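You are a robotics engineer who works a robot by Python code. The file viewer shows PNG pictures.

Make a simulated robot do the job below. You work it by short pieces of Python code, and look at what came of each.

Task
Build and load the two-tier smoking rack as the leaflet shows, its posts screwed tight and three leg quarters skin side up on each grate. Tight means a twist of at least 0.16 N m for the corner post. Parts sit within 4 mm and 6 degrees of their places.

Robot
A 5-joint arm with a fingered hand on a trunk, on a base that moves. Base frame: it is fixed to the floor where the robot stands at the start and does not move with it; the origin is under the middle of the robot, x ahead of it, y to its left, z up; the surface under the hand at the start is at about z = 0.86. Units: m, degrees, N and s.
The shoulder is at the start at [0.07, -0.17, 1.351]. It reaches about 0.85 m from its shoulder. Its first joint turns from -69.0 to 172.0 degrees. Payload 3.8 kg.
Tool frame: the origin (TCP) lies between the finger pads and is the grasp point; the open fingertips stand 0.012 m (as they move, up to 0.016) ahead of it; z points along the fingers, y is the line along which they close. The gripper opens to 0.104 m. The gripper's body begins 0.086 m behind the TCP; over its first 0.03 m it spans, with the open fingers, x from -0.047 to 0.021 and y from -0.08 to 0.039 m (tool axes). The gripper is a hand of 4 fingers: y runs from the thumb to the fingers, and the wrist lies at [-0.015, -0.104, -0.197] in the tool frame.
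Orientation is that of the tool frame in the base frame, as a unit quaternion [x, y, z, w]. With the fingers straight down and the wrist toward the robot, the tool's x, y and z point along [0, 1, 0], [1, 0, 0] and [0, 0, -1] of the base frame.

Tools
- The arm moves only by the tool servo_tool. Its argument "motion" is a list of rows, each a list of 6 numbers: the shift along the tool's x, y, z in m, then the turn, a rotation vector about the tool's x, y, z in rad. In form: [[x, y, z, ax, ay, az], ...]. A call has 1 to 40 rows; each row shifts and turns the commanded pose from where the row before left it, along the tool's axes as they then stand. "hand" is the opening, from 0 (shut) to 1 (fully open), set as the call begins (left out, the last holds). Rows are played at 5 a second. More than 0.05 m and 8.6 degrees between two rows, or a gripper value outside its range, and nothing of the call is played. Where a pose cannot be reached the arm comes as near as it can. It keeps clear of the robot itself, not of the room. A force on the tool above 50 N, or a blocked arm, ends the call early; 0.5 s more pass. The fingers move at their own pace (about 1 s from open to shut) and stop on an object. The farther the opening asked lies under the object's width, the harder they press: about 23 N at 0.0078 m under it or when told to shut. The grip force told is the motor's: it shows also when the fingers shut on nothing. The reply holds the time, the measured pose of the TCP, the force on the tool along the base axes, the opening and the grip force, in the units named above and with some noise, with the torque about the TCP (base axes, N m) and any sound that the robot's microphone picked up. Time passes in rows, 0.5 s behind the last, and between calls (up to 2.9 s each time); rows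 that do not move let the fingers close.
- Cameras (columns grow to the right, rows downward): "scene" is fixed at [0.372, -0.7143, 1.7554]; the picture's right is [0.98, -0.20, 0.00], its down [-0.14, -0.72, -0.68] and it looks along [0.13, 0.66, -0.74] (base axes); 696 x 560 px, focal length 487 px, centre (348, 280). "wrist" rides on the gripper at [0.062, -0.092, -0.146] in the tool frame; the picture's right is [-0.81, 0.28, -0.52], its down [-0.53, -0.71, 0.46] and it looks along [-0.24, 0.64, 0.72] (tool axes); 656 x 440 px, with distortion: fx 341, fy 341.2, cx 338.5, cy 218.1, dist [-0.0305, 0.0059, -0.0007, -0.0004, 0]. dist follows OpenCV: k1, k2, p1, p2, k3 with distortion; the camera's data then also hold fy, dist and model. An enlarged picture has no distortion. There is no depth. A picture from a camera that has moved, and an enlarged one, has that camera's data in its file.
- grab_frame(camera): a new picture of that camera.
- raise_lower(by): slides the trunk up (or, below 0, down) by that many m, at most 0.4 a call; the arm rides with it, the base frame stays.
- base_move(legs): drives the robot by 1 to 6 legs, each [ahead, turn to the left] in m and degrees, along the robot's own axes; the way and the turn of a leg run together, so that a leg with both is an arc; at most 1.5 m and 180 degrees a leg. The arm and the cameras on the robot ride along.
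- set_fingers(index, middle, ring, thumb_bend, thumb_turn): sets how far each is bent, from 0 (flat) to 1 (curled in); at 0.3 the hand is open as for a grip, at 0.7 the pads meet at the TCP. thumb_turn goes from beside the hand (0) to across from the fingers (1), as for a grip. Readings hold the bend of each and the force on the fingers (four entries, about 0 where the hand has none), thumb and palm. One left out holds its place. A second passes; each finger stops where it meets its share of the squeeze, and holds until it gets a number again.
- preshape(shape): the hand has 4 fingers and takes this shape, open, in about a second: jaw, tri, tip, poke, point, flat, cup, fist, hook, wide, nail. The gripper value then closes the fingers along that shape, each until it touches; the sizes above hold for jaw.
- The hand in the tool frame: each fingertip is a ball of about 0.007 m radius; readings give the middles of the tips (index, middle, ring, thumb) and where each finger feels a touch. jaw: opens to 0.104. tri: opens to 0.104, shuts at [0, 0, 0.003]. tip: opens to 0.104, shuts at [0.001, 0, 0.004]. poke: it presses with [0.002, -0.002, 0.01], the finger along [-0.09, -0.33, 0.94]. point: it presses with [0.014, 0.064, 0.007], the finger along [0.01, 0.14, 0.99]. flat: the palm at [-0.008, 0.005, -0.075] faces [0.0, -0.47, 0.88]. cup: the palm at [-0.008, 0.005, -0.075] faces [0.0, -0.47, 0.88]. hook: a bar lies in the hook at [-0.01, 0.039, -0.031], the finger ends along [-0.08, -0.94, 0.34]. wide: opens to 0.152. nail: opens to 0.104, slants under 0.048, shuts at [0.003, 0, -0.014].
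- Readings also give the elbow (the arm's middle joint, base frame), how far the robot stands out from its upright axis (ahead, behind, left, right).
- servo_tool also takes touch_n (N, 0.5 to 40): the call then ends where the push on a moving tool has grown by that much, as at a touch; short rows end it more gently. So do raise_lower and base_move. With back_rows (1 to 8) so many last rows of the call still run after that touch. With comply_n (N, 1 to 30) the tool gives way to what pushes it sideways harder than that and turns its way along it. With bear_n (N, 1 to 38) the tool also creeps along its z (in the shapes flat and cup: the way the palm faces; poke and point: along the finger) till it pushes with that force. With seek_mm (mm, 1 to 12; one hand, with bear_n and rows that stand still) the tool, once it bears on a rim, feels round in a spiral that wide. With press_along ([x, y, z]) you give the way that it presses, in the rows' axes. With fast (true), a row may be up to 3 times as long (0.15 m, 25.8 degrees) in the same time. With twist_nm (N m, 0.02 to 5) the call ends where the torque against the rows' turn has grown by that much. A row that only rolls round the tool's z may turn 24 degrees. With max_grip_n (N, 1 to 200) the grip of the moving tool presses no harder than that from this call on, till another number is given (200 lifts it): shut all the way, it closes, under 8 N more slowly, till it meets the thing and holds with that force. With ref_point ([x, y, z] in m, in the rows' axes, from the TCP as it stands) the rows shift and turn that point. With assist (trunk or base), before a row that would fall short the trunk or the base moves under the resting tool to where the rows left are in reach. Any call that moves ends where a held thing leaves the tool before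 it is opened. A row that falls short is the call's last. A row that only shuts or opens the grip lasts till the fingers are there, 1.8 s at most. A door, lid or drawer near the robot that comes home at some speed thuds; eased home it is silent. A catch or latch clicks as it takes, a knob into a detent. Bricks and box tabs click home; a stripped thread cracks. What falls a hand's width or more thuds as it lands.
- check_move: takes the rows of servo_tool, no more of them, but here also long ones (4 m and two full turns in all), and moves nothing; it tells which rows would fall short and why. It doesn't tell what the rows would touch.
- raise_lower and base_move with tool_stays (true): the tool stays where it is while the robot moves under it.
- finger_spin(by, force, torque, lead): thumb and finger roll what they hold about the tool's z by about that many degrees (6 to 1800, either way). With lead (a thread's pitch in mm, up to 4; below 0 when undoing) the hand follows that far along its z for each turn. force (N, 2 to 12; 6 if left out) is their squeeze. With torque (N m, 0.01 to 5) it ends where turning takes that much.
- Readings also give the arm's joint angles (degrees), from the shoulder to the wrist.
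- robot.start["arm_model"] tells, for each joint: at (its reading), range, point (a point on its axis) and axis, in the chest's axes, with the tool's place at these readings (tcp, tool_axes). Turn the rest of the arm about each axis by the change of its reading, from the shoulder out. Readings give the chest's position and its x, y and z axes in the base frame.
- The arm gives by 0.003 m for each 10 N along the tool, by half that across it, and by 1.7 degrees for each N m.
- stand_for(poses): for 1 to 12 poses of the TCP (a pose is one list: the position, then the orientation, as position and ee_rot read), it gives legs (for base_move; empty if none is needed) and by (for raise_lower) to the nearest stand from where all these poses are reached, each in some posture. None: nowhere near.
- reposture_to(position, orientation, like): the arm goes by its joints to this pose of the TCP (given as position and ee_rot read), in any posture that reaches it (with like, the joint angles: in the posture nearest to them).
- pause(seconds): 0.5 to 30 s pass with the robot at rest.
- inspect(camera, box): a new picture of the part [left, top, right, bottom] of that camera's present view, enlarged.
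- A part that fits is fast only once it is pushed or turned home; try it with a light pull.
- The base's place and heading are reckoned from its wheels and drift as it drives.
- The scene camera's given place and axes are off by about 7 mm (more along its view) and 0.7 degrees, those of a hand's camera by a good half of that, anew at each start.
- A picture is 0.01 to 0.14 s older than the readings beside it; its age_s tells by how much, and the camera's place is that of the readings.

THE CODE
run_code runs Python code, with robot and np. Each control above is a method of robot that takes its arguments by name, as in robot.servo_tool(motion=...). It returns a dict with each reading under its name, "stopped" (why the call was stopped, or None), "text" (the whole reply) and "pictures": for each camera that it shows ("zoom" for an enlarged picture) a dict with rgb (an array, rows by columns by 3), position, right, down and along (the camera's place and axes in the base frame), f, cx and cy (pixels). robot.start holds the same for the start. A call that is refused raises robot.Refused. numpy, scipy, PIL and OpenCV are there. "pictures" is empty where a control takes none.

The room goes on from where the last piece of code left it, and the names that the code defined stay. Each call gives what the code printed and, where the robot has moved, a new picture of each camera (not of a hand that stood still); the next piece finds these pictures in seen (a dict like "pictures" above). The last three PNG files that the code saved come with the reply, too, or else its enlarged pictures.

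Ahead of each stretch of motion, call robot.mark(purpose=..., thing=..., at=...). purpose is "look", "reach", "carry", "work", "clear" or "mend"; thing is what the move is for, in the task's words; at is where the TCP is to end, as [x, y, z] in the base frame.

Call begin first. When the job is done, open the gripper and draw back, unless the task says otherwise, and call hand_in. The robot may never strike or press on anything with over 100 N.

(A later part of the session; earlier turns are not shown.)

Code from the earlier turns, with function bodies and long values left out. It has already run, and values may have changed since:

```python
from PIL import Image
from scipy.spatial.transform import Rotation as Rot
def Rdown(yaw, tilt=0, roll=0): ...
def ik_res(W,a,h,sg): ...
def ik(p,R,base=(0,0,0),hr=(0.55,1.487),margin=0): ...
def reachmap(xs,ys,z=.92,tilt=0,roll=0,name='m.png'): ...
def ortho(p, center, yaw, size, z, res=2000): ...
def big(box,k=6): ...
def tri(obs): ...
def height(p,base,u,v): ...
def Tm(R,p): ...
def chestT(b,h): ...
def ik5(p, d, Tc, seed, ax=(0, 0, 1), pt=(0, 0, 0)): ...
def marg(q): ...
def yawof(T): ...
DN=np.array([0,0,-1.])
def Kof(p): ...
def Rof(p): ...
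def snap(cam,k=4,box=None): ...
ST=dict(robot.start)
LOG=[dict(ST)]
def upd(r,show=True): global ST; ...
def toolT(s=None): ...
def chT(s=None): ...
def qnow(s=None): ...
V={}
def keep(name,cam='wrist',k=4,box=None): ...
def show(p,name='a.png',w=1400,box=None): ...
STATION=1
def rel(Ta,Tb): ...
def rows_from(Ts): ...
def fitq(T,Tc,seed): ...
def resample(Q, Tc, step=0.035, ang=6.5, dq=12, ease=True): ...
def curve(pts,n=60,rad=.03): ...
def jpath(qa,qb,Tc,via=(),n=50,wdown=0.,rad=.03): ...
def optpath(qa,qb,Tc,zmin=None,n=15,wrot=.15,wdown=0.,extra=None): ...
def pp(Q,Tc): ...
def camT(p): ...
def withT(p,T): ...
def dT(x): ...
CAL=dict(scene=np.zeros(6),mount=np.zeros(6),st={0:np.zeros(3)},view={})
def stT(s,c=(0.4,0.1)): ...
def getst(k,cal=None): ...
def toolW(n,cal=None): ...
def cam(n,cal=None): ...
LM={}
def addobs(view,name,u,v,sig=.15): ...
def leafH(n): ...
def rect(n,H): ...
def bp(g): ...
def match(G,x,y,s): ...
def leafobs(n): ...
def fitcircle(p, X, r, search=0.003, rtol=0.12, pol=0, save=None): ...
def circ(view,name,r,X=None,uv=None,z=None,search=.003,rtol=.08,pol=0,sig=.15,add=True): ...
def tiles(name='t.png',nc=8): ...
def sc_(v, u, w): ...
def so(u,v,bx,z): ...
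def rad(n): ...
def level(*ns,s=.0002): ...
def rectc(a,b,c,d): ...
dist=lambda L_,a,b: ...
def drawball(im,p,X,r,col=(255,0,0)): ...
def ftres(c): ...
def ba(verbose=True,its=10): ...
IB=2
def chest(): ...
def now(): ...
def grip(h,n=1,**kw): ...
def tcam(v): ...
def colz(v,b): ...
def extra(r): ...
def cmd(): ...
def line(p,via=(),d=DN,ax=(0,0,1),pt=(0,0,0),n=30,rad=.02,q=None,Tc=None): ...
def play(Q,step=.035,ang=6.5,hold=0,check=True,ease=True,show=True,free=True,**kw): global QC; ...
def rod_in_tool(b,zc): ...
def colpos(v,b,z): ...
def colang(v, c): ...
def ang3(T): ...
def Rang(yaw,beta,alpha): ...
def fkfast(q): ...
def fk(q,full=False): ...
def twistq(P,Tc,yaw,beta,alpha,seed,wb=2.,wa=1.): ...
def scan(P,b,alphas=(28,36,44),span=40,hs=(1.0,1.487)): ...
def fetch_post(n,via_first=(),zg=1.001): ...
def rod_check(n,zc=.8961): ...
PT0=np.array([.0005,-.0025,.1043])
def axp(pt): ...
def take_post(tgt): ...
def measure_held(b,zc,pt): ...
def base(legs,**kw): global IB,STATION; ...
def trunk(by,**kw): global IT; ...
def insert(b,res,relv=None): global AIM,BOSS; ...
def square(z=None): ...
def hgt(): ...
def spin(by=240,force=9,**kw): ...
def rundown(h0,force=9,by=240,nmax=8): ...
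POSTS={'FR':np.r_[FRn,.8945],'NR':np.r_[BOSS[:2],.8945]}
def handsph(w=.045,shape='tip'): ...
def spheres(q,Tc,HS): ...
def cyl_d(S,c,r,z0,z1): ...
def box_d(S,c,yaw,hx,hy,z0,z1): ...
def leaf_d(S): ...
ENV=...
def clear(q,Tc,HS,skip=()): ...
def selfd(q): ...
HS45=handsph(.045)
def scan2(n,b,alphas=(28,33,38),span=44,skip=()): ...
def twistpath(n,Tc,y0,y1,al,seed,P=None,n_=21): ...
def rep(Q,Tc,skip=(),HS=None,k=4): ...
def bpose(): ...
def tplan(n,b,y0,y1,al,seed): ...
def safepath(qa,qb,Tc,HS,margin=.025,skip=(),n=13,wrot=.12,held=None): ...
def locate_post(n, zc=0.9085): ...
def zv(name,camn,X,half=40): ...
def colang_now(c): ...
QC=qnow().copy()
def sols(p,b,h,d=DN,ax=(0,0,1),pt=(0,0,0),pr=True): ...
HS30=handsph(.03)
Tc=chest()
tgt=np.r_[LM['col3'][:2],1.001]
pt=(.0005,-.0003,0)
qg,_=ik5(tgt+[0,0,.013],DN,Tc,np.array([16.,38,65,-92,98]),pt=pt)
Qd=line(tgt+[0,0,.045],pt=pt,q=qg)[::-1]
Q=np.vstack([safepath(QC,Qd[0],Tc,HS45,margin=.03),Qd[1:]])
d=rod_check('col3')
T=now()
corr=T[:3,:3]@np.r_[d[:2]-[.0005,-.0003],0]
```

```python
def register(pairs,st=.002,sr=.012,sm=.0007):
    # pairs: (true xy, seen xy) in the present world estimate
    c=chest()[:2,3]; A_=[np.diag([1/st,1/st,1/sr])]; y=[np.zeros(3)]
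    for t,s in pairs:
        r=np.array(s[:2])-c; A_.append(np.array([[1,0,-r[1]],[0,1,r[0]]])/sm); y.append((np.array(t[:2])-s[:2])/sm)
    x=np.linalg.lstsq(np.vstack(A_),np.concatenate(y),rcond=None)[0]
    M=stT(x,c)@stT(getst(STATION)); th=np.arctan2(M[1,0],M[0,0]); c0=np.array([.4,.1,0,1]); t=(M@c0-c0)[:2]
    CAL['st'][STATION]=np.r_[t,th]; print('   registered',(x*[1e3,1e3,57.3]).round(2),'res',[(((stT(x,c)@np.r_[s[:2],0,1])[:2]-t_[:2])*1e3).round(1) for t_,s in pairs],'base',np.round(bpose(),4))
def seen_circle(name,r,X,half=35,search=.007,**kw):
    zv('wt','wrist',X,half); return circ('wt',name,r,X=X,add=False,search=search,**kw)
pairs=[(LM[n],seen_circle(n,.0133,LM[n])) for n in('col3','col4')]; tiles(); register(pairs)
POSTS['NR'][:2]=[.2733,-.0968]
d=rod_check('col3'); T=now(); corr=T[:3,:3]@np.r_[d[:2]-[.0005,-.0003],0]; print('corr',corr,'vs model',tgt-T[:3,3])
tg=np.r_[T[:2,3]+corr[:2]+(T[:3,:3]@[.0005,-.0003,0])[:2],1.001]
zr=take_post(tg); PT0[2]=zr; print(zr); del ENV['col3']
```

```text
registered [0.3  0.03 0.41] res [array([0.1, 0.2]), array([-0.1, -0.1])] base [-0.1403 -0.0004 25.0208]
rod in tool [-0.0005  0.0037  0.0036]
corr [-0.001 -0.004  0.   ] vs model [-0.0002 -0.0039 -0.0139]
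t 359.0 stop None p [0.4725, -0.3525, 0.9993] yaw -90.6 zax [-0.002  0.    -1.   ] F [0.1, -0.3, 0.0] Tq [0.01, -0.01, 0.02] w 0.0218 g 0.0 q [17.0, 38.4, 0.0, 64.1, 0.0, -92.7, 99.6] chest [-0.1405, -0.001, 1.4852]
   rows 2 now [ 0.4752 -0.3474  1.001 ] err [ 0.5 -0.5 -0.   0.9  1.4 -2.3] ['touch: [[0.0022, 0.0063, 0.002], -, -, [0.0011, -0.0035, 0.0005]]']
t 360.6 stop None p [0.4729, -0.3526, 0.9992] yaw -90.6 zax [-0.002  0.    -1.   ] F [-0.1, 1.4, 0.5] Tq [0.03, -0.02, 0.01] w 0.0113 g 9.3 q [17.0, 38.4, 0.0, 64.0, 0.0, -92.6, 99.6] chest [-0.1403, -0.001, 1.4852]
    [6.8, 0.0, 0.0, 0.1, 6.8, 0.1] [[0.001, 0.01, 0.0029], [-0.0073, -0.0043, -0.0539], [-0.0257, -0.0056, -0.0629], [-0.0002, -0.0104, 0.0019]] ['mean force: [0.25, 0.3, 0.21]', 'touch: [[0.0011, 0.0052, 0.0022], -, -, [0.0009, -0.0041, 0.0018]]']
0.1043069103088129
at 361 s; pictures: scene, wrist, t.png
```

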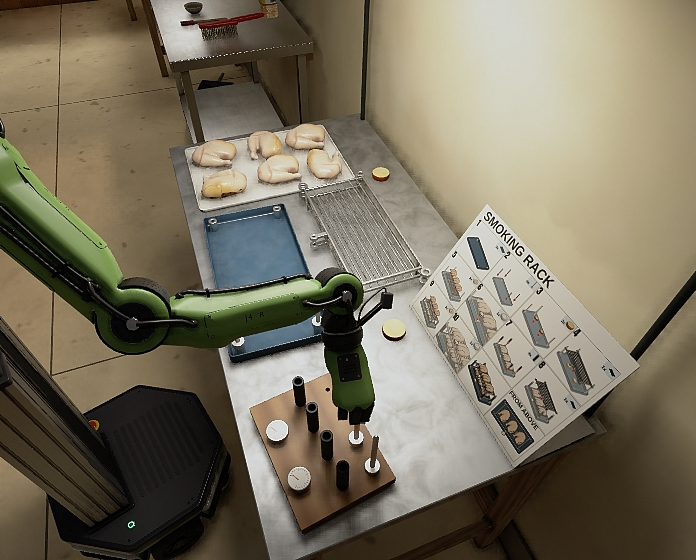

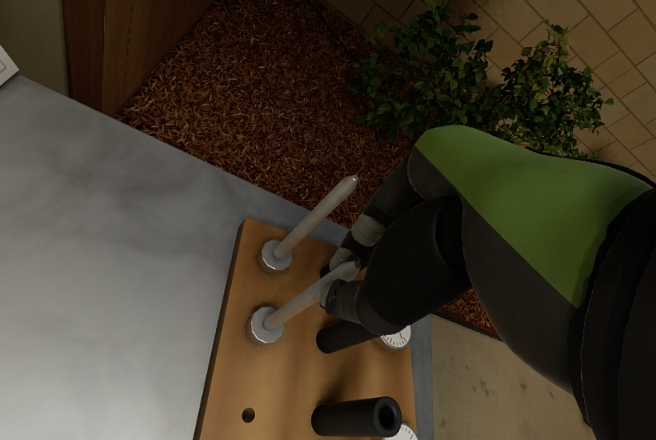

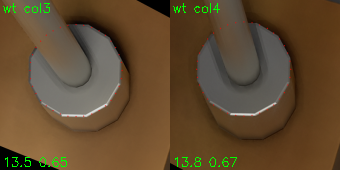

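```python
HELDP=np.array([[0,0,.112,.016],[0,0,.125,.006],[0,0,.08,.006],[0,0,.05,.006]])
def pre_turn(X,dth):
    c=chest()[:3,3]; return Rot.from_euler('z',-dth,degrees=True).apply(np.array(X)-c)+c
def pathclear(Q,HS,skip=(),Tc=None): return min(clear(q,chest() if Tc is None else Tc,HS,skip) for q in Q)
HSP=np.vstack([handsph(.008),HELDP]); dth=48-bpose()[2]
Xp=pre_turn(np.r_[LM['FL'][:2],.965],dth); c0=(cmd()@np.r_[PT0,1])[:3]; print(Xp)
Q=line(Xp,via=[c0+[0,0,.035],[.51,-.2,.965],[.51,-.03,.968]],pt=PT0,ax=axp(PT0),rad=.022,n=90); print(pathclear(Q[6:],HSP),min(marg(q) for q in Q))
b=bpose(); print([clear(Q[-1],chestT((b[0],b[1],b[2]+d),1.486),HSP,('pFL',)) for d in np.linspace(0,dth,6)])
robot.mark(purpose='carry',thing='corner post',at=[*LM['FL'][:2],1.016])
play(Q,step=.03,ang=7)
base([[0,dth]])
play(line(np.r_[LM['FL'][:2],.942],pt=PT0,ax=axp(PT0)),step=.02,hold=2)
res=measure_held('FL',.94,PT0)
```

```text
[0.4885 0.1041 0.965 ]
(0.0317, 'grates') 12.8640744075728
[(0.032, 'grates'), (0.0333, 'grates'), (0.0372, 'grates'), (0.0441, 'grates'), (0.0528, 'tray'), (0.0528, 'tray')]
t 366.1 stop None p [0.4903, 0.1018, 1.0662] yaw 21.6 zax [ 0.02   0.015 -1.   ] F [0.1, 0.4, -1.9] Tq [-0.03, -0.01, -0.01] w 0.0112 g 9.1 q [23.0, 1.7, 0.0, 88.7, 0.0, -73.3, 3.0] chest [-0.1402, -0.0008, 1.4852]
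   rows 22 now [0.4883 0.1051 1.0677] err [-1.5 -0.1 -1.6  2.3 -5.4 -3.2] ['touch: [[0.0007, 0.0061, 0.0033], -, -, [0.0, -0.0042, 0.002]]']
t 368.1 stop None p [0.4026, 0.3342, 1.0657] yaw 44.4 zax [ 0.016  0.017 -1.   ] F [0.2, 0.6, -1.1] Tq [-0.01, 0.01, -0.01] w 0.0112 g 9.1 q [23.1, 1.7, 0.0, 88.6, 0.0, -73.4, 2.7] chest [-0.1393, -0.0008, 1.484]
   base [-0.1403, -0.0008, 47.0] chest yaw 47.07 ['touch: [[0.0017, 0.0066, 0.0034], -, -, [0.0008, -0.004, 0.0011]]']
t 369.9 stop None p [0.4004, 0.3388, 1.0448] yaw 45.1 zax [ 0.013  0.016 -1.   ] F [-0.3, -0.1, -0.9] Tq [-0.01, 0.03, 0.02] w 0.0103 g 9.1 q [22.5, 1.1, 0.0, 85.2, 0.0, -69.4, 1.8] chest [-0.1398, 0.0004, 1.4849]
   rows 5 now [0.3981 0.3428 1.0462] err [-1.3 -1.2 -0.1  0.1 -1.8 -2.3] ['mean force: [-0.21, 0.28, -1.21]', 'touch: [[0.0019, 0.0063, 0.0024], -, -, [0.0011, -0.0045, 0.0022]]']
in tool [ 0.0003 -0.0023  0.1043] model [0.3977 0.3432 0.9419] scene [0.3925 0.3457 0.9419] boss scene [0.398  0.3406 0.8945] LM [0.3977 0.3412 0.8945] | rel scene [-0.0055  0.0051] rel wrist [0.0029 0.0028]
at 370 s; pictures: scene, wrist, t.png
```

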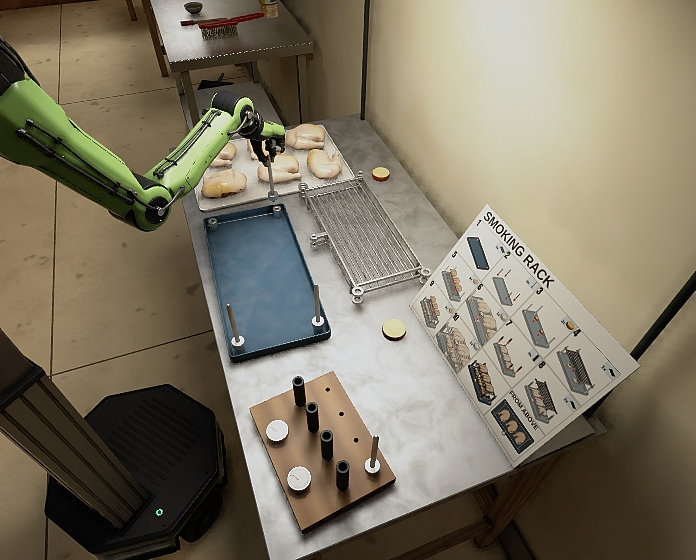

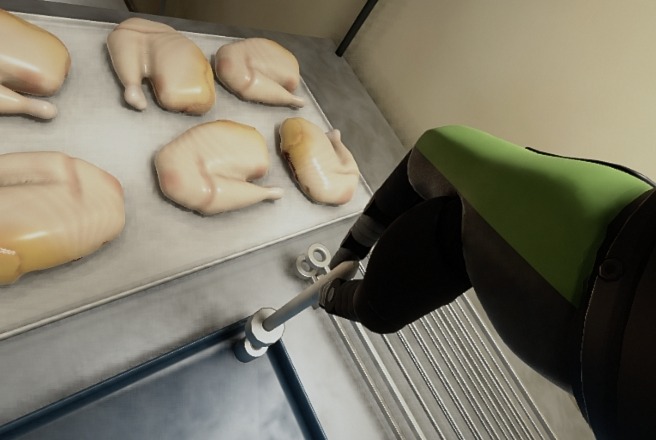

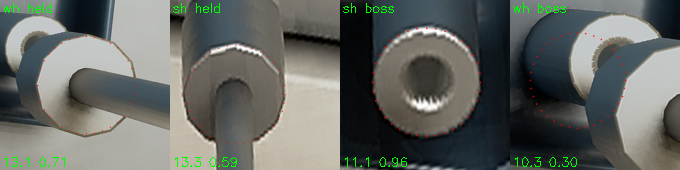

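```python
print(cam('wh')['position'])
bw=circ('wh','boss',.0107,X=LM['FL']+[.006,-.006,0],add=False,search=.005); g=seen_circle('g1',.0131,LM['g1']+[.006,-.006,0],search=.005); tiles()
print(bw,g,LM['g1']); ptn,cs_,bs,cw,_=res; print('rel wrist',(cw-bw)[:2],'rel scene',(cs_-bs)[:2])
register([(bs,bw),(LM['g1'],g)],st=.004)
print((now()@np.r_[ptn,1])[:3],cs_)
```

```text
[0.2832 0.3152 1.1917]
[0.4027 0.3367 0.8945] [0.4852 0.3953 0.9162] [0.4798 0.4005 0.9162]
rel wrist [-0.0058  0.0063] rel scene [-0.0055  0.0051]
   registered [-1.68 -0.73  0.52] res [array([-0.1,  0.2]), array([ 0.1, -0.3])] base [-0.1412 -0.0003 48.0059]
[0.3929 0.3473 0.9419] [0.3925 0.3457 0.9419]
at 370 s; pictures: t.png
```

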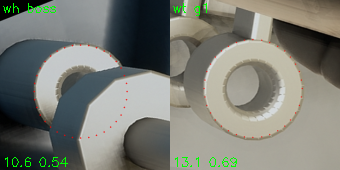

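```python
def base(legs,**kw):
    global STATION,IB
    y0=np.arctan2(chT()[1,0],chT()[0,0]); old=getst(STATION).copy()
    r=upd(robot.base_move(legs=legs,**kw)); STATION+=1; IB=len(LOG)-1; y1=np.arctan2(chT()[1,0],chT()[0,0]); dy=(y1-y0+np.pi)%(2*np.pi)-np.pi
    CAL['st'][STATION]=old; c=chest()[:2,3]; M=stT([0,0,.019*dy],c)@stT(old); c0=np.array([.4,.1,0,1]); CAL['st'][STATION]=np.r_[(M@c0-c0)[:2],np.arctan2(M[1,0],M[0,0])]
    print('   base',np.round(bpose(),4),extra(r)); return r
def insert(b,res,relv=None):
    global BOSS,AIM
    ptn,cs_,bs,cw,bw=res; T=now(); X=(T@np.r_[ptn,1])[:3]; relv=(cs_-bs)[:2] if relv is None else np.array(relv)
    AIM=X[:2]-relv; BOSS=bs.copy(); px=np.mean(np.array(ST['fingertips'])[[0,3],0])
    ax=ptn-[px+.0005,.0003,.0036]; ax/=np.linalg.norm(ax)
    r=play(line(np.r_[AIM,.909],via=[np.r_[AIM,.929]],ax=ax,pt=ptn,rad=.003),step=.004,touch_n=3,ease=False)
    X=(now()@np.r_[ptn,1])[:3]; zv('s8','scene',X); print('collar',X,colpos('s8',bs,X[2]),bs); return X
X=insert('FL',res,(-.0057,.0058)); show(V['s8'],'a.png',700)
if X[2]<.9155:
    robot.mark(purpose='work',thing='corner post',at=[*BOSS[:2],1.016]); square(); print(hgt()); r,h=spin(240,9); print(rod_in_tool(BOSS,BOSS[2]+h[0]/1e3))
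```

```text
t 372.1 stop stopped in row 8: the force on the tool changed by as much as was asked; the commanded pose now lies on the row's line, as far along as the tool got p [0.4052, 0.3315, 1.0229] yaw 43.2 zax [ 0.012  0.028 -1.   ] F [-0.2, 0.2, -1.8] Tq [-0.02, 0.04, -0.01] w 0.0104 g 8.9 q [21.3, 2.0, 0.0, 82.2, 0.0, -65.0, 4.0] chest [-0.1395, 0.0005, 1.4849]
   rows 9 now [0.3988 0.3398 1.0231] err [-0.3  0.4  9.8  0.8  0.   0. ] ['touch: [[0.0008, 0.006, 0.0019], -, -, [-0.0004, -0.0034, 0.0027]]', "stopped in row 8: the force on the tool changed by as much as was asked; the commanded pose now lies on the row's line, as far along as the tool got"]
collar [0.3981 0.3412 0.9187] [0.3984 0.34   0.9187] [0.398  0.3406 0.8945]
at 372 s; pictures: scene, wrist, a.png
```

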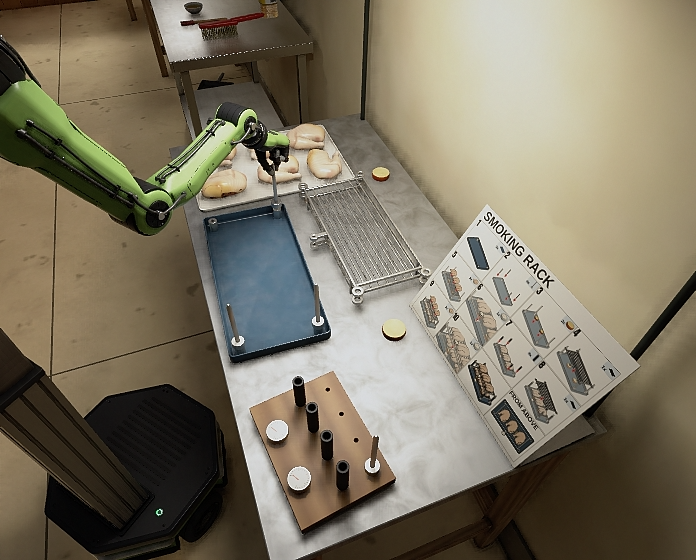

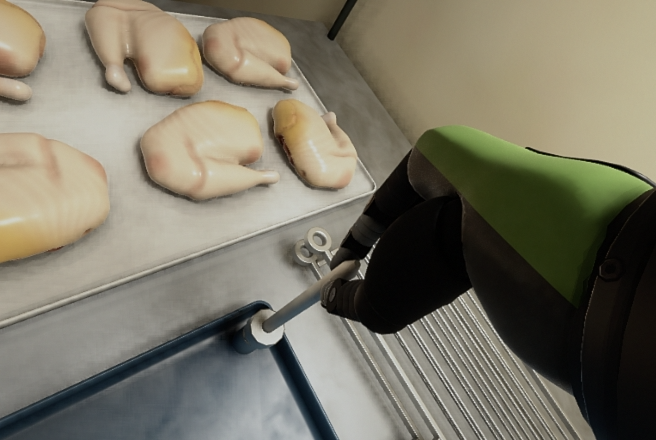

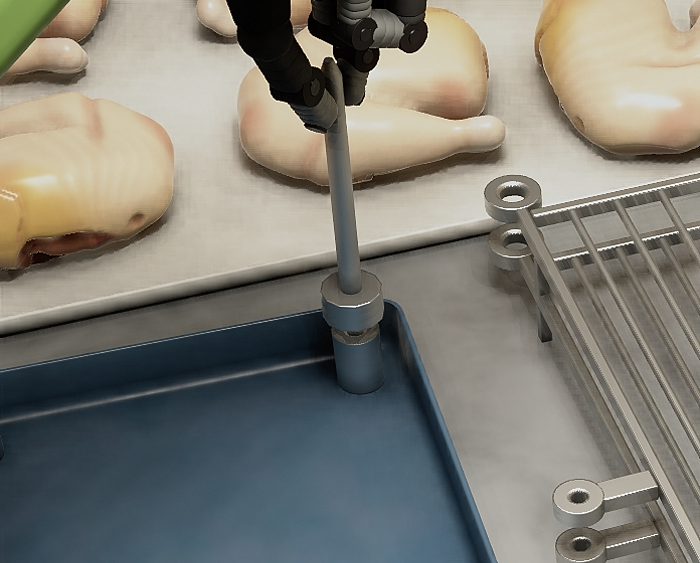

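```python
r=upd(robot.servo_tool(motion=[[0]*6]*5,bear_n=4)); QC=qnow().copy(); print(extra(r))
ptn=res[0]; X=(now()@np.r_[ptn,1])[:3]; print(X,hgt()); show(V['s8'],'a.png',700)
```

```text
t 373.4 stop None p [0.4062, 0.332, 1.0166] yaw 43.3 zax [ 0.011  0.03  -0.999] F [-2.1, 0.4, 0.5] Tq [0.01, -0.01, -0.01] w 0.0104 g 8.9 q [21.3, 1.9, 0.0, 81.0, 0.0, -63.6, 4.0] chest [-0.1405, -0.0006, 1.4841]
['mean force: [-0.28, 0.06, -0.86]', 'touch: [[0.0008, 0.0053, 0.0028], -, -, [-0.0004, -0.0041, 0.0018]]']
[0.3983 0.3429 0.9132] (19.0, 0.3, 2.5)
at 373 s; pictures: scene, wrist, a.png
```

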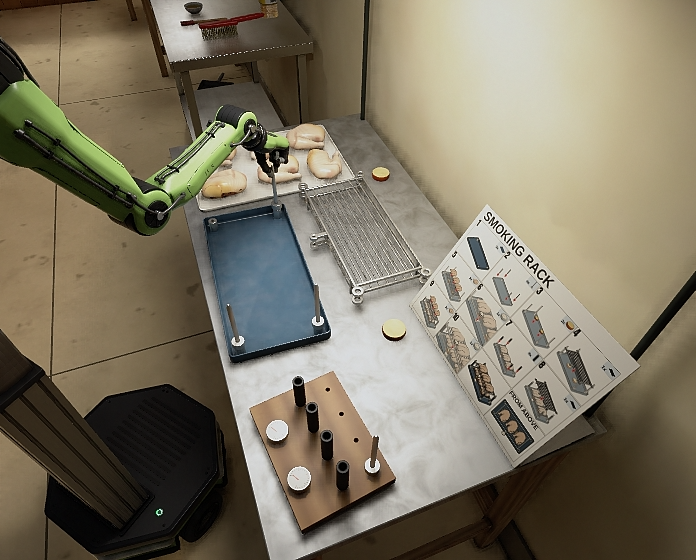

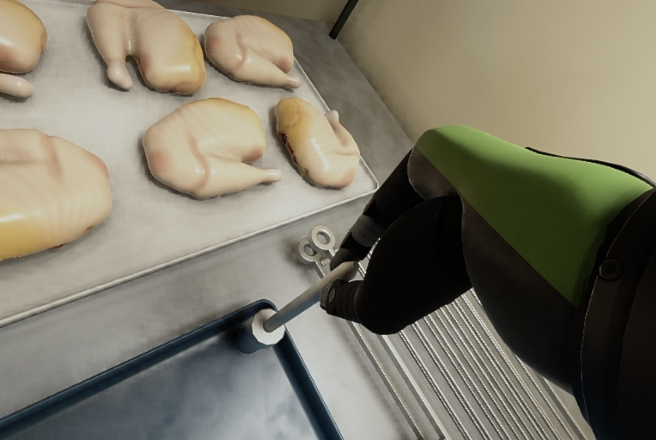

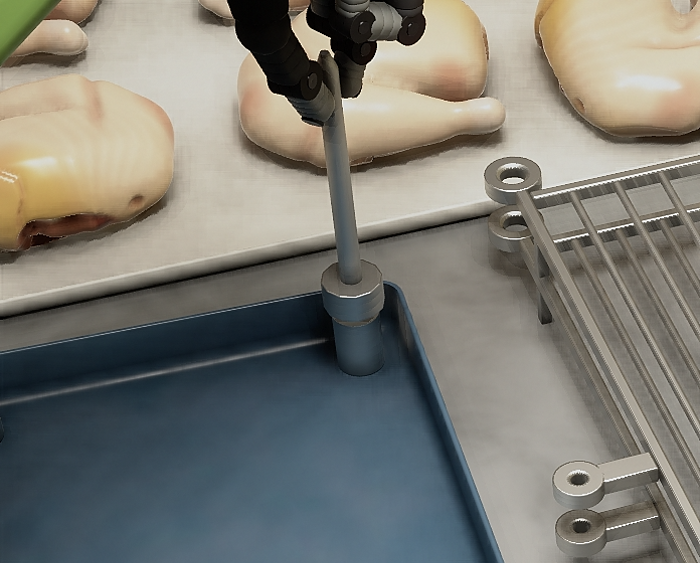

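```python
robot.mark(purpose='work',thing='corner post',at=[*BOSS[:2],1.016]); square(); r,h=spin(240,9); d=rod_in_tool(BOSS,BOSS[2]+h[0]/1e3); print(d)
if abs(d[0]-.0007)<.0014 and h[0]<19: h=rundown(h[0],nmax=12)
Image.new('RGB',(8,8)).save('a.png')
```

```text
t 374.1 stop None p [0.4064, 0.3319, 1.0165] yaw 44.2 zax [-0.001 -0.002 -1.   ] F [-1.2, 0.3, 1.2] Tq [0.01, -0.03, 0.04] w 0.0105 g 9.2 q [22.6, 1.9, 0.0, 79.6, 0.0, -65.5, 2.8] chest [-0.1408, -0.0007, 1.484]
   rows 3 now [0.3994 0.3402 1.0166] err [ 0.6  0.7 -0.4 -4.2  1.4  0.2] ['mean force: [-2.15, -0.27, 2.35]', 'touch: [[0.0008, 0.0048, 0.0029], -, -, [0.0013, -0.0046, 0.0021]]']
390.8 ['fingers rolled: 244.0', 'strokes: 8'] (18.3, 0.1, 19.0) 0.0189 [0.399  0.3397 1.0163]
[ 0.0014 -0.0001  0.0036]
407.7 ['mean force: [0.83, -0.28, 0.13]', 'fingers rolled: 245.0', 'strokes: 7'] (17.8, 0.1, 19.0) 0.0075 [0.3987 0.3393 1.0155]
414.7 ['mean force: [0.43, -0.28, 0.15]', 'fingers rolled: 78.0', 'strokes: 2', 'stopped: it turns too hard, or the strokes slip, at about 0.04 N m'] (17.6, 0.2, 10.5) 0.014 [0.3987 0.3393 1.0155]
422.0 ['mean force: [0.44, -0.65, -0.07]', 'fingers rolled: 71.0', 'strokes: 2', 'stopped: it turns too hard, or the strokes slip, at about 0.04 N m'] (17.4, 0.1, 11.5) 0.0132 [0.3987 0.3392 1.0155]
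429.2 ['mean force: [0.5, -0.1, -0.08]', 'fingers rolled: 79.0', 'strokes: 2', 'stopped: it turns too hard, or the strokes slip, at about 0.04 N m'] (17.2, 0.1, 11.0) 0.0141 [0.3987 0.3392 1.0154]
436.5 ['mean force: [0.82, 0.1, 0.09]', 'fingers rolled: 87.0', 'strokes: 2', 'stopped: it turns too hard, or the strokes slip, at about 0.04 N m'] (17.1, 0.1, 5.0) 0.0134 [0.3987 0.3391 1.0154]
453.5 ['mean force: [0.58, -0.42, 0.01]', 'fingers rolled: 239.0', 'strokes: 7'] (16.5, 0.1, 1.0) 0.0113 [0.3987 0.3391 1.0154]
472.1 ['mean force: [0.16, -0.27, 0.19]', 'fingers rolled: 244.0', 'strokes: 8'] (15.9, 0.0, 8.5) 0.0141 [0.3987 0.3391 1.0154]
479.3 ['mean force: [-0.35, -1.5, 0.22]', 'fingers rolled: 71.0', 'strokes: 2', 'stopped: it turns too hard, or the strokes slip, at about 0.04 N m'] (15.8, 0.2, 22.0) 0.0149 [0.3987 0.339  1.0154]
494.3 ['mean force: [-0.2, -0.67, 0.1]', 'fingers rolled: 238.0', 'strokes: 6'] (15.3, 0.3, 22.5) 0.0157 [0.3987 0.339  1.0154]
511.2 ['mean force: [0.29, -0.77, 0.11]', 'fingers rolled: 243.0', 'strokes: 7'] (14.9, 0.1, 15.0) 0.0092 [0.3987 0.339  1.0154]
518.2 ['mean force: [0.2, -1.18, 0.12]', 'fingers rolled: 65.0', 'strokes: 2', 'stopped: it turns too hard, or the strokes slip, at about 0.06 N m'] (14.6, 0.2, 12.5) 0.0073 [0.3987 0.339  1.0153]
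525.4 ['mean force: [0.73, 0.08, -0.04]', 'fingers rolled: 81.0', 'strokes: 2', 'stopped: it turns too hard, or the strokes slip, at about 0.09 N m'] (14.4, 0.4, 9.0) 0.0143 [0.3987 0.339  1.0153]
at 525 s; pictures: scene, wrist, a.png
```

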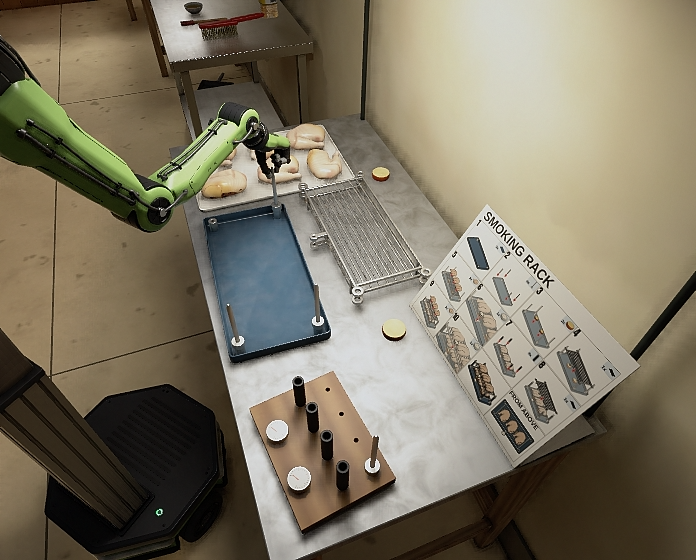

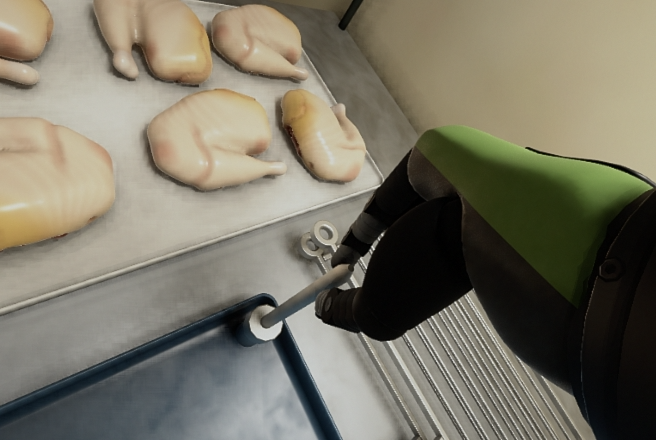

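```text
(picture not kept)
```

```python
QC=qnow().copy(); POSTS['FL'][:2]=BOSS[:2]
keep('w12',k=3,box=(0,0,440,300))
_hs=handsph
def handsph(w=.045,shape='tip'):
    S=_hs(w,shape); S[-1,3]=.028; return np.vstack([S,[.045,-.092,-.16,.018]])
HS45=handsph(.045); HS30=handsph(.03); HSP=np.vstack([handsph(.008),HELDP])
b=bpose()
o_=scan2('FR',b,alphas=(28,32,36,42),span=32,skip=('tray',))
for o in o_[:12]: print('  ',o)
```

```text
(np.float64(11.4), 42, 92, np.float64(1.121), array([-53., 111.,  54.,  95., 100.]), 5, (0.0164, 'pFR'), [[108.0, -0.0, 40.0], [76.0, 0.0, 49.0]])
   (np.float64(14.3), 28, 84, np.float64(1.241), array([-57., 104.,  66.,  67.,  90.]), 4, (0.0122, 'pFR'), [[100.0, -1.0, 23.0], [68.0, 0.0, 36.0]])
   (np.float64(14.4), 32, 84, np.float64(1.218), array([-56., 105.,  63.,  73.,  94.]), 5, (0.0164, 'pFR'), [[100.0, -1.0, 28.0], [68.0, 0.0, 40.0]])
   (np.float64(14.7), 36, 84, np.float64(1.192), array([-55., 105.,  61.,  79.,  97.]), 5, (0.0164, 'pFR'), [[100.0, -1.0, 32.0], [68.0, 0.0, 44.0]])
   (np.float64(15.8), 42, 84, np.float64(1.148), array([-52., 106.,  57.,  88., 104.]), 7, (0.0164, 'pFR'), [[100.0, -1.0, 38.0], [68.0, 0.0, 51.0]])
   (np.float64(16.7), 28, 76, np.float64(1.259), array([-55., 100.,  69.,  60.,  93.]), 6, (0.0099, 'pFR'), [[92.0, -1.0, 22.0], [60.0, 0.0, 37.0]])
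   (np.float64(17.0), 32, 76, np.float64(1.238), array([-54., 101.,  66.,  66.,  97.]), 7, (0.0164, 'pFR'), [[92.0, -1.0, 26.0], [60.0, 0.0, 41.0]])
   (np.float64(17.6), 36, 76, np.float64(1.215), array([-53., 101.,  64.,  72., 101.]), 7, (0.0164, 'pFR'), [[92.0, -1.0, 30.0], [60.0, 0.0, 46.0]])
   (np.float64(18.9), 28, 68, np.float64(1.278), array([-54.,  96.,  71.,  53.,  97.]), 8, (0.0078, 'pFR'), [[84.0, -1.0, 21.0], [52.0, -0.0, 38.0]])
   (np.float64(19.1), 42, 76, np.float64(1.176), array([-51., 102.,  60.,  81., 107.]), 9, (0.0164, 'pFR'), [[92.0, -1.0, 36.0], [60.0, 0.0, 53.0]])
   (np.float64(19.5), 32, 68, np.float64(1.259), array([-53.,  96.,  69.,  59., 100.]), 8, (0.0144, 'pFR'), [[84.0, -1.0, 25.0], [52.0, -0.0, 43.0]])
   (np.float64(20.2), 36, 68, np.float64(1.239), array([-52.,  97.,  66.,  64., 103.]), 9, (0.0164, 'pFR'), [[84.0, -1.0, 29.0], [52.0, -0.0, 47.0]])
at 525 s; pictures: 474_zoom.png, 475_zoom.png, 476_zoom.png
```

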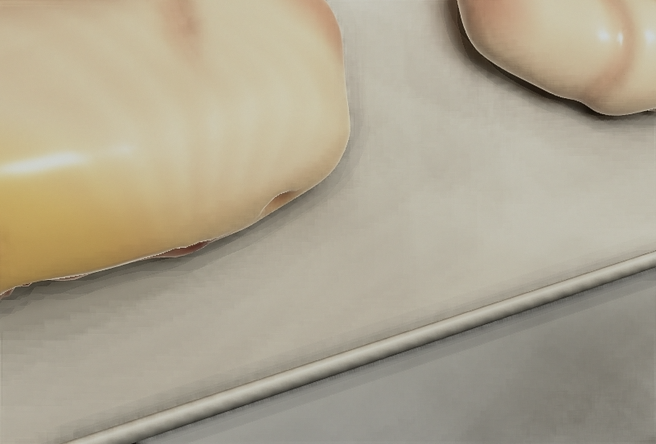

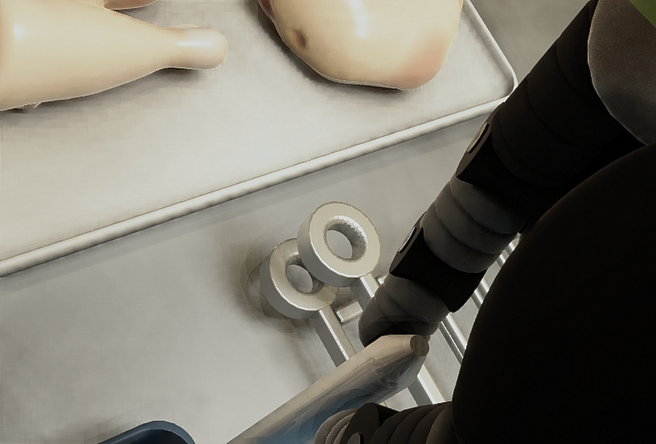

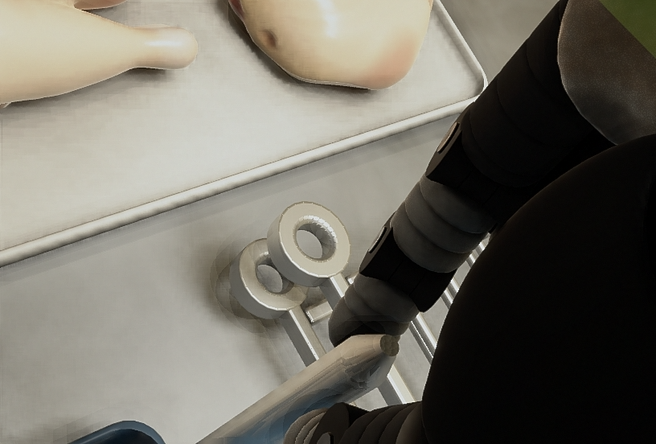

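```python
for th in(54,57,60):
    print(th)
    for o in scan2('FR',(b[0],b[1],th),alphas=(28,33,38),span=32,skip=('tray',))[:4]: print('  ',o)
for th in(12,17,22):
    for z in(1.001,1.05): sols(np.r_[LM['col4'][:2],z],(b[0],b[1],th),1.485)
sols(np.r_[LM['NL'][:2],1.016],(b[0],b[1],57),1.485);
```

```text
54
   (np.float64(1.0), 28, -76, np.float64(1.378), array([-24.,  46., 108., -96., 154.]), 7, (0.0119, 'pNR'), [[-60.0, -0.0, 28.0], [-92.0, 0.0, 28.0]])
   (np.float64(1.6), 28, -68, np.float64(1.378), array([-29.,  49., 110., -89., 153.]), 13, (0.0086, 'pNR'), [[-52.0, -0.0, 27.0], [-84.0, 0.0, 28.0]])
   (np.float64(3.4), 28, -60, np.float64(1.375), array([-35.,  53., 111., -82., 153.]), 17, (0.0034, 'pNR'), [[-44.0, -0.0, 26.0], [-76.0, 0.0, 28.0]])
   (np.float64(6.8), 28, -52, np.float64(1.369), array([-41.,  60., 113., -75., 156.]), 13, (0.0054, 'pNR'), [[-36.0, -1.0, 24.0], [-68.0, 0.0, 29.0]])
57
   (np.float64(3.7), 33, -76, np.float64(1.369), array([-32.,  50., 110., -95., 166.]), 4, (0.0099, 'pNR'), [[-60.0, -0.0, 31.0], [-92.0, 0.0, 34.0]])
   (np.float64(4.5), 28, -76, np.float64(1.404), array([-27.,  45., 103., -92., 158.]), 8, (0.0164, 'pFR'), [[-60.0, -0.0, 26.0], [-92.0, 0.0, 29.0]])
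   (np.float64(4.8), 28, -84, np.float64(1.411), array([-22.,  42., 100., -97., 160.]), 5, (0.0164, 'pFR'), [[-68.0, -0.0, 27.0], [-100.0, 0.0, 30.0]])
   (np.float64(5.0), 28, -68, np.float64(1.398), array([-32.,  49., 106., -86., 158.]), 10, (0.0127, 'pNR'), [[-52.0, -1.0, 26.0], [-84.0, 0.0, 29.0]])
60
   (np.float64(7.3), 28, -76, np.float64(1.428), array([-29.,  45.,  99., -88., 162.]), 4, (0.0156, 'pFR'), [[-60.0, -1.0, 25.0], [-92.0, 1.0, 30.0]])
   (np.float64(7.9), 28, -68, np.float64(1.417), array([-35.,  49., 103., -83., 161.]), 6, (0.0147, 'pFR'), [[-52.0, -1.0, 25.0], [-84.0, 1.0, 30.0]])
   (np.float64(9.7), 28, -60, np.float64(1.404), array([-42.,  54., 106., -77., 163.]), 6, (0.011, 'pNR'), [[-44.0, -1.0, 24.0], [-76.0, 1.0, 31.0]])
   (np.float64(20.1), 28, 68, np.float64(1.336), array([-57.,  81.,  60.,  57.,  90.]), 4, (0.0064, 'pFR'), [[84.0, -1.0, 20.0], [52.0, -1.0, 39.0]])
     [ 0.494 -0.404  1.001] 12 1.485 [ 23.  33.  61. -65.  56.] m 50 yaw -51
     [ 0.494 -0.404  1.05 ] 12 1.485 [ 24.  34.  69. -76.  59.] m 39 yaw -57
     [ 0.494 -0.404  1.001] 17 1.485 [ 20.  37.  61. -71.  69.] m 44 yaw -62
     [ 0.494 -0.404  1.05 ] 17 1.485 [ 22.  39.  67. -83.  74.] m 32 yaw -70
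     [ 0.494 -0.404  1.001] 22 1.485 [ 21.  40.  56. -79.  86.] m 36 yaw -79
     [ 0.494 -0.404  1.05 ] 22 1.485 [ 25.  42.  59. -92.  92.] m 23 yaw -91
     [0.223 0.32  1.016] 57 1.485 [ -2.  -3. 112. -73.  -6.] m 20 yaw 61
at 525 s; pictures: none, as the robot has not moved
```

```python
def sweep_clear(q,dth,HS,skip=(),h=None):
    b=bpose(); h=h or chest()[2,3]; return min(clear(q,chestT((b[0],b[1],b[2]+d),h),HS,skip) for d in np.linspace(0,dth,12))
tgt=np.r_[LM['col4'][:2],1.001]; pt=(.0005,-.0003,0); dth=22-bpose()[2]; p0=cmd()[:3,3]
Q=line(pre_turn(tgt+[0,0,.06],dth),via=[p0+[0,0,.05]],pt=pt,rad=.025,n=70); print(pathclear(Q[5:],HS30),min(marg(q) for q in Q),sweep_clear(Q[-1],dth,HS30))
robot.mark(purpose='reach',thing='corner post',at=tgt.tolist())
play(Q,step=.04,ang=7.5,hand=.3)
base([[0,dth]])
play(line(tgt+[0,0,.018],via=[tgt+[0,0,.045]],pt=pt),step=.02)
pairs=[(LM['col4'],seen_circle('col4',.0133,LM['col4']))]; tiles(); register(pairs)
d=rod_check('col4'); T=now(); corr=T[:3,:3]@np.r_[d[:2]-[.0005,-.0003],0]; print('corr',corr,'vs model',tgt-T[:3,3])
```

```text
(0.0171, 'pFL') 19.14952471496808 (0.0334, 'col4')
t 529.7 stop None p [0.6061, -0.0963, 1.0611] yaw -67.9 zax [-0.002  0.002 -1.   ] F [-0.3, 0.8, -0.8] Tq [0.0, -0.02, -0.01] w 0.0317 g 0.1 q [26.4, 42.0, 0.0, 58.9, 0.0, -94.5, 92.4] chest [-0.1405, -0.001, 1.4846]
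   rows 18 now [ 0.607  -0.0847  1.0613] err [-1.5  0.1  0.3 -2.5  0.7  5.4] []
t 531.5 stop None p [0.4952, -0.4046, 1.0604] yaw -93.1 zax [-0.002  0.004 -1.   ] F [0.2, 0.3, -0.8] Tq [-0.01, 0.0, 0.01] w 0.0317 g 0.1 q [26.5, 41.9, 0.0, 58.8, 0.0, -94.5, 92.4] chest [-0.14, -0.0005, 1.4846]
   base [-0.1414 -0.0012 22.2511] []
t 532.7 stop None p [0.4913, -0.4072, 1.0196] yaw -85.8 zax [-0.008  0.006 -1.   ] F [-0.4, 0.2, -0.3] Tq [0.01, 0.03, 0.01] w 0.0317 g 0.0 q [23.3, 40.5, 0.0, 55.7, 0.0, -84.8, 89.1] chest [-0.1403, -0.0011, 1.4846]
   rows 4 now [ 0.4947 -0.4023  1.0188] err [-1.6  2.1 -0.2 -6.8  3.3  1.8] []
   registered [ 0.5  -0.35 -0.04] res [array([-0.1,  0. ])] base [-0.1412 -0.0022 22.2562]
rod in tool [-0.0012  0.0007  0.0036]
corr [-0.0016 -0.0012 -0.    ] vs model [-0.0012 -0.001  -0.0178]
at 533 s; pictures: scene, wrist, t.png
```

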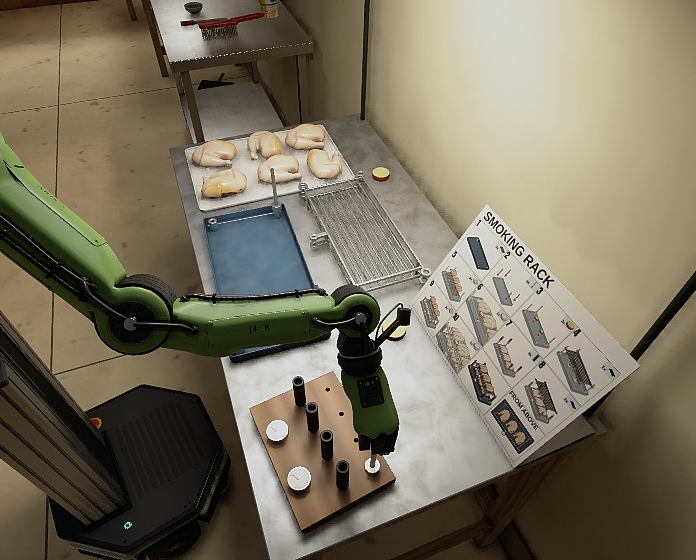

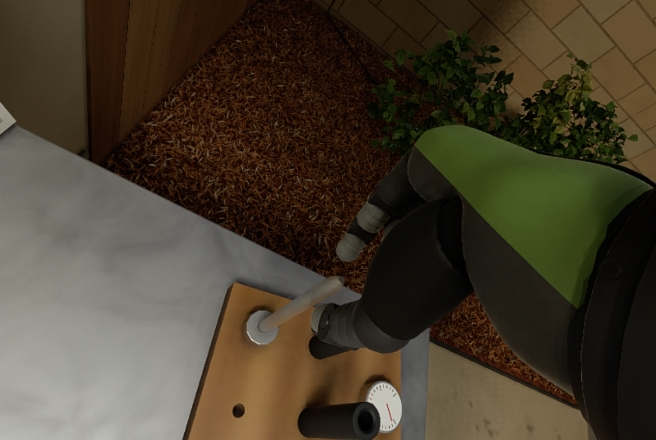

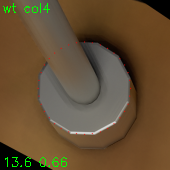

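```python
tg=np.r_[T[:2,3]+corr[:2]+(T[:3,:3]@[.0005,-.0003,0])[:2],1.001]
zr=take_post(tg); PT0[2]=zr; print(zr); del ENV['col4']
dth=55-bpose()[2]; Xp=pre_turn(np.r_[LM['NL'][:2],.955],dth); c0=(cmd()@np.r_[PT0,1])[:3]
Q=line(Xp,via=[c0+[0,0,.035],[.47,-.22,.955],[.365,-.13,.958]],pt=PT0,ax=axp(PT0),rad=.022,n=90); print(pathclear(Q[6:],HSP),min(marg(q) for q in Q),sweep_clear(Q[-1],dth,HSP,('pNL',)))
assert pathclear(Q[6:],HSP)[0]>.015
robot.mark(purpose='carry',thing='corner post',at=[*LM['NL'][:2],1.016])
play(Q,step=.03,ang=7)
base([[0,dth]])
play(line(np.r_[LM['NL'][:2],.944],pt=PT0,ax=axp(PT0)),step=.02,hold=2)
res=measure_held('NL',.94,PT0)
```

```text
t 533.6 stop None p [0.4902, -0.407, 1.001] yaw -81.1 zax [-0.002 -0.    -1.   ] F [0.6, 0.0, 0.0] Tq [0.02, -0.02, 0.04] w 0.0229 g 0.5 q [21.0, 40.1, 0.0, 55.5, 0.0, -79.8, 86.8] chest [-0.1404, -0.0012, 1.4846]
   rows 2 now [ 0.4934 -0.4042  1.0014] err [-0.1  0.2  0.4  0.3  0.7  3.3] []
t 535.1 stop None p [0.4902, -0.4069, 1.001] yaw -81.2 zax [ 0.  0. -1.] F [0.3, 0.2, -0.1] Tq [-0.03, 0.04, -0.01] w 0.0107 g 8.8 q [21.0, 40.1, 0.0, 55.5, 0.0, -79.8, 86.8] chest [-0.1404, -0.0013, 1.4846]
    [6.7, 0.1, 0.0, 0.1, 6.5, 0.0] [[0.0024, 0.0091, 0.0032], [-0.0088, -0.0037, -0.0531], [-0.025, -0.0072, -0.0615], [0.0009, -0.0113, 0.0024]] ['mean force: [0.0, -0.01, 0.01]', 'touch: [[0.0014, 0.0044, 0.0028], -, -, [0.0006, -0.0051, 0.0014]]']
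0.10528184709365906
(0.0337, 'sl4') 16.855542433541135 (0.0434, 'tray')
t 538.4 stop stopped in row 15: the held thing left the tool; the commanded pose is now the measured one p [0.3787, -0.1459, 1.0638] yaw -15.4 zax [ 0.029 -0.008 -1.   ] F [0.1, -0.1, 0.0] Tq [0.0, 0.0, 0.0] w 0.0002 g 5.7 q [-7.4, 28.1, 0.0, 121.5, 0.0, -85.1, 48.3] chest [-0.1388, -0.002, 1.4845]
   rows 21 now [ 0.3773 -0.1427  1.0641] err [ 197.   -91.5    1.1    6.2   20.5 -789.1] ['stopped in row 15: the held thing left the tool; the commanded pose is now the measured one']
t 540.8 stop None p [0.3754, 0.1528, 1.0643] yaw 16.5 zax [ 0.03   0.007 -1.   ] F [-1.3, 0.6, 0.1] Tq [-0.01, -0.01, 0.02] w 0.0002 g 9.3 q [-7.4, 28.3, 0.0, 121.5, 0.0, -85.1, 48.5] chest [-0.139, 0.0, 1.4858]
   base [-0.1399 -0.001  55.063 ] []
t 543.7 stop None p [0.2306, 0.3114, 1.0492] yaw 61.8 zax [ 0.021  0.019 -1.   ] F [0.0, 0.2, 0.3] Tq [-0.01, -0.01, -0.01] w 0.0002 g 9.4 q [-0.8, -5.7, 0.0, 116.7, 0.0, -77.7, -10.1] chest [-0.139, 0.0003, 1.4858]
   rows 14 now [0.2257 0.3169 1.0489] err [ 3.1  1.9 -0.3  4.7  9.9  1.8] ['mean force: [-0.24, -0.08, -0.51]']
in tool [ 0.0012 -0.0003  0.1053] model [0.2267 0.3192 0.9436] scene [0.2319 0.3153 0.9436] boss scene [0.2232 0.3201 0.8946] LM [0.2233 0.3201 0.8946] | rel scene [ 0.0087 -0.0047] rel wrist [ 0.0018 -0.0003]
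at 544 s; pictures: scene, wrist, t.png
```

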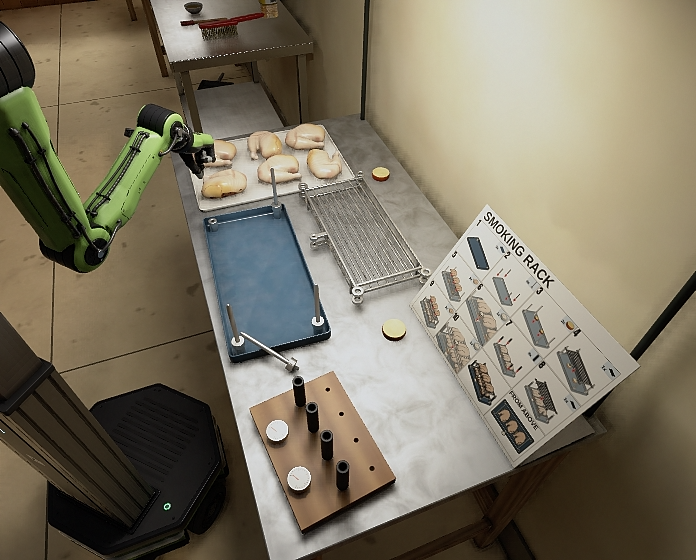

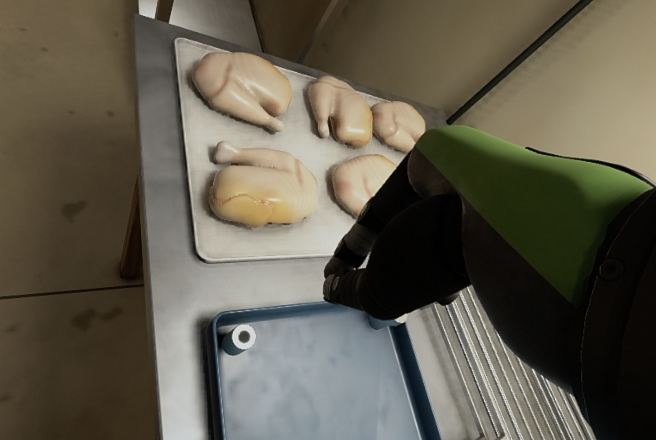

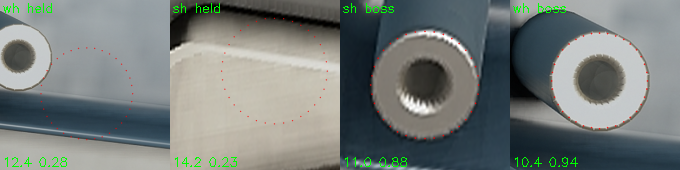

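```python
_play=play
def play(Q,allow=False,**kw):
    r=_play(Q,**kw)
    if r['stopped'] and not allow and 'touch_n' not in kw and 'twist_nm' not in kw: raise RuntimeError(r['stopped'])
    if r['stopped'] and 'left the tool' in r['stopped']: raise RuntimeError(r['stopped'])
    return r
keep('s9','scene',6,(215,300,335,400)); show(V['s9'],'a.png',1440)
keep('w13',k=3,box=(100,0,440,440))
print(V['s9']['rgb'].shape)
```

```text
(600, 720, 3)
at 544 s; pictures: a.png
```

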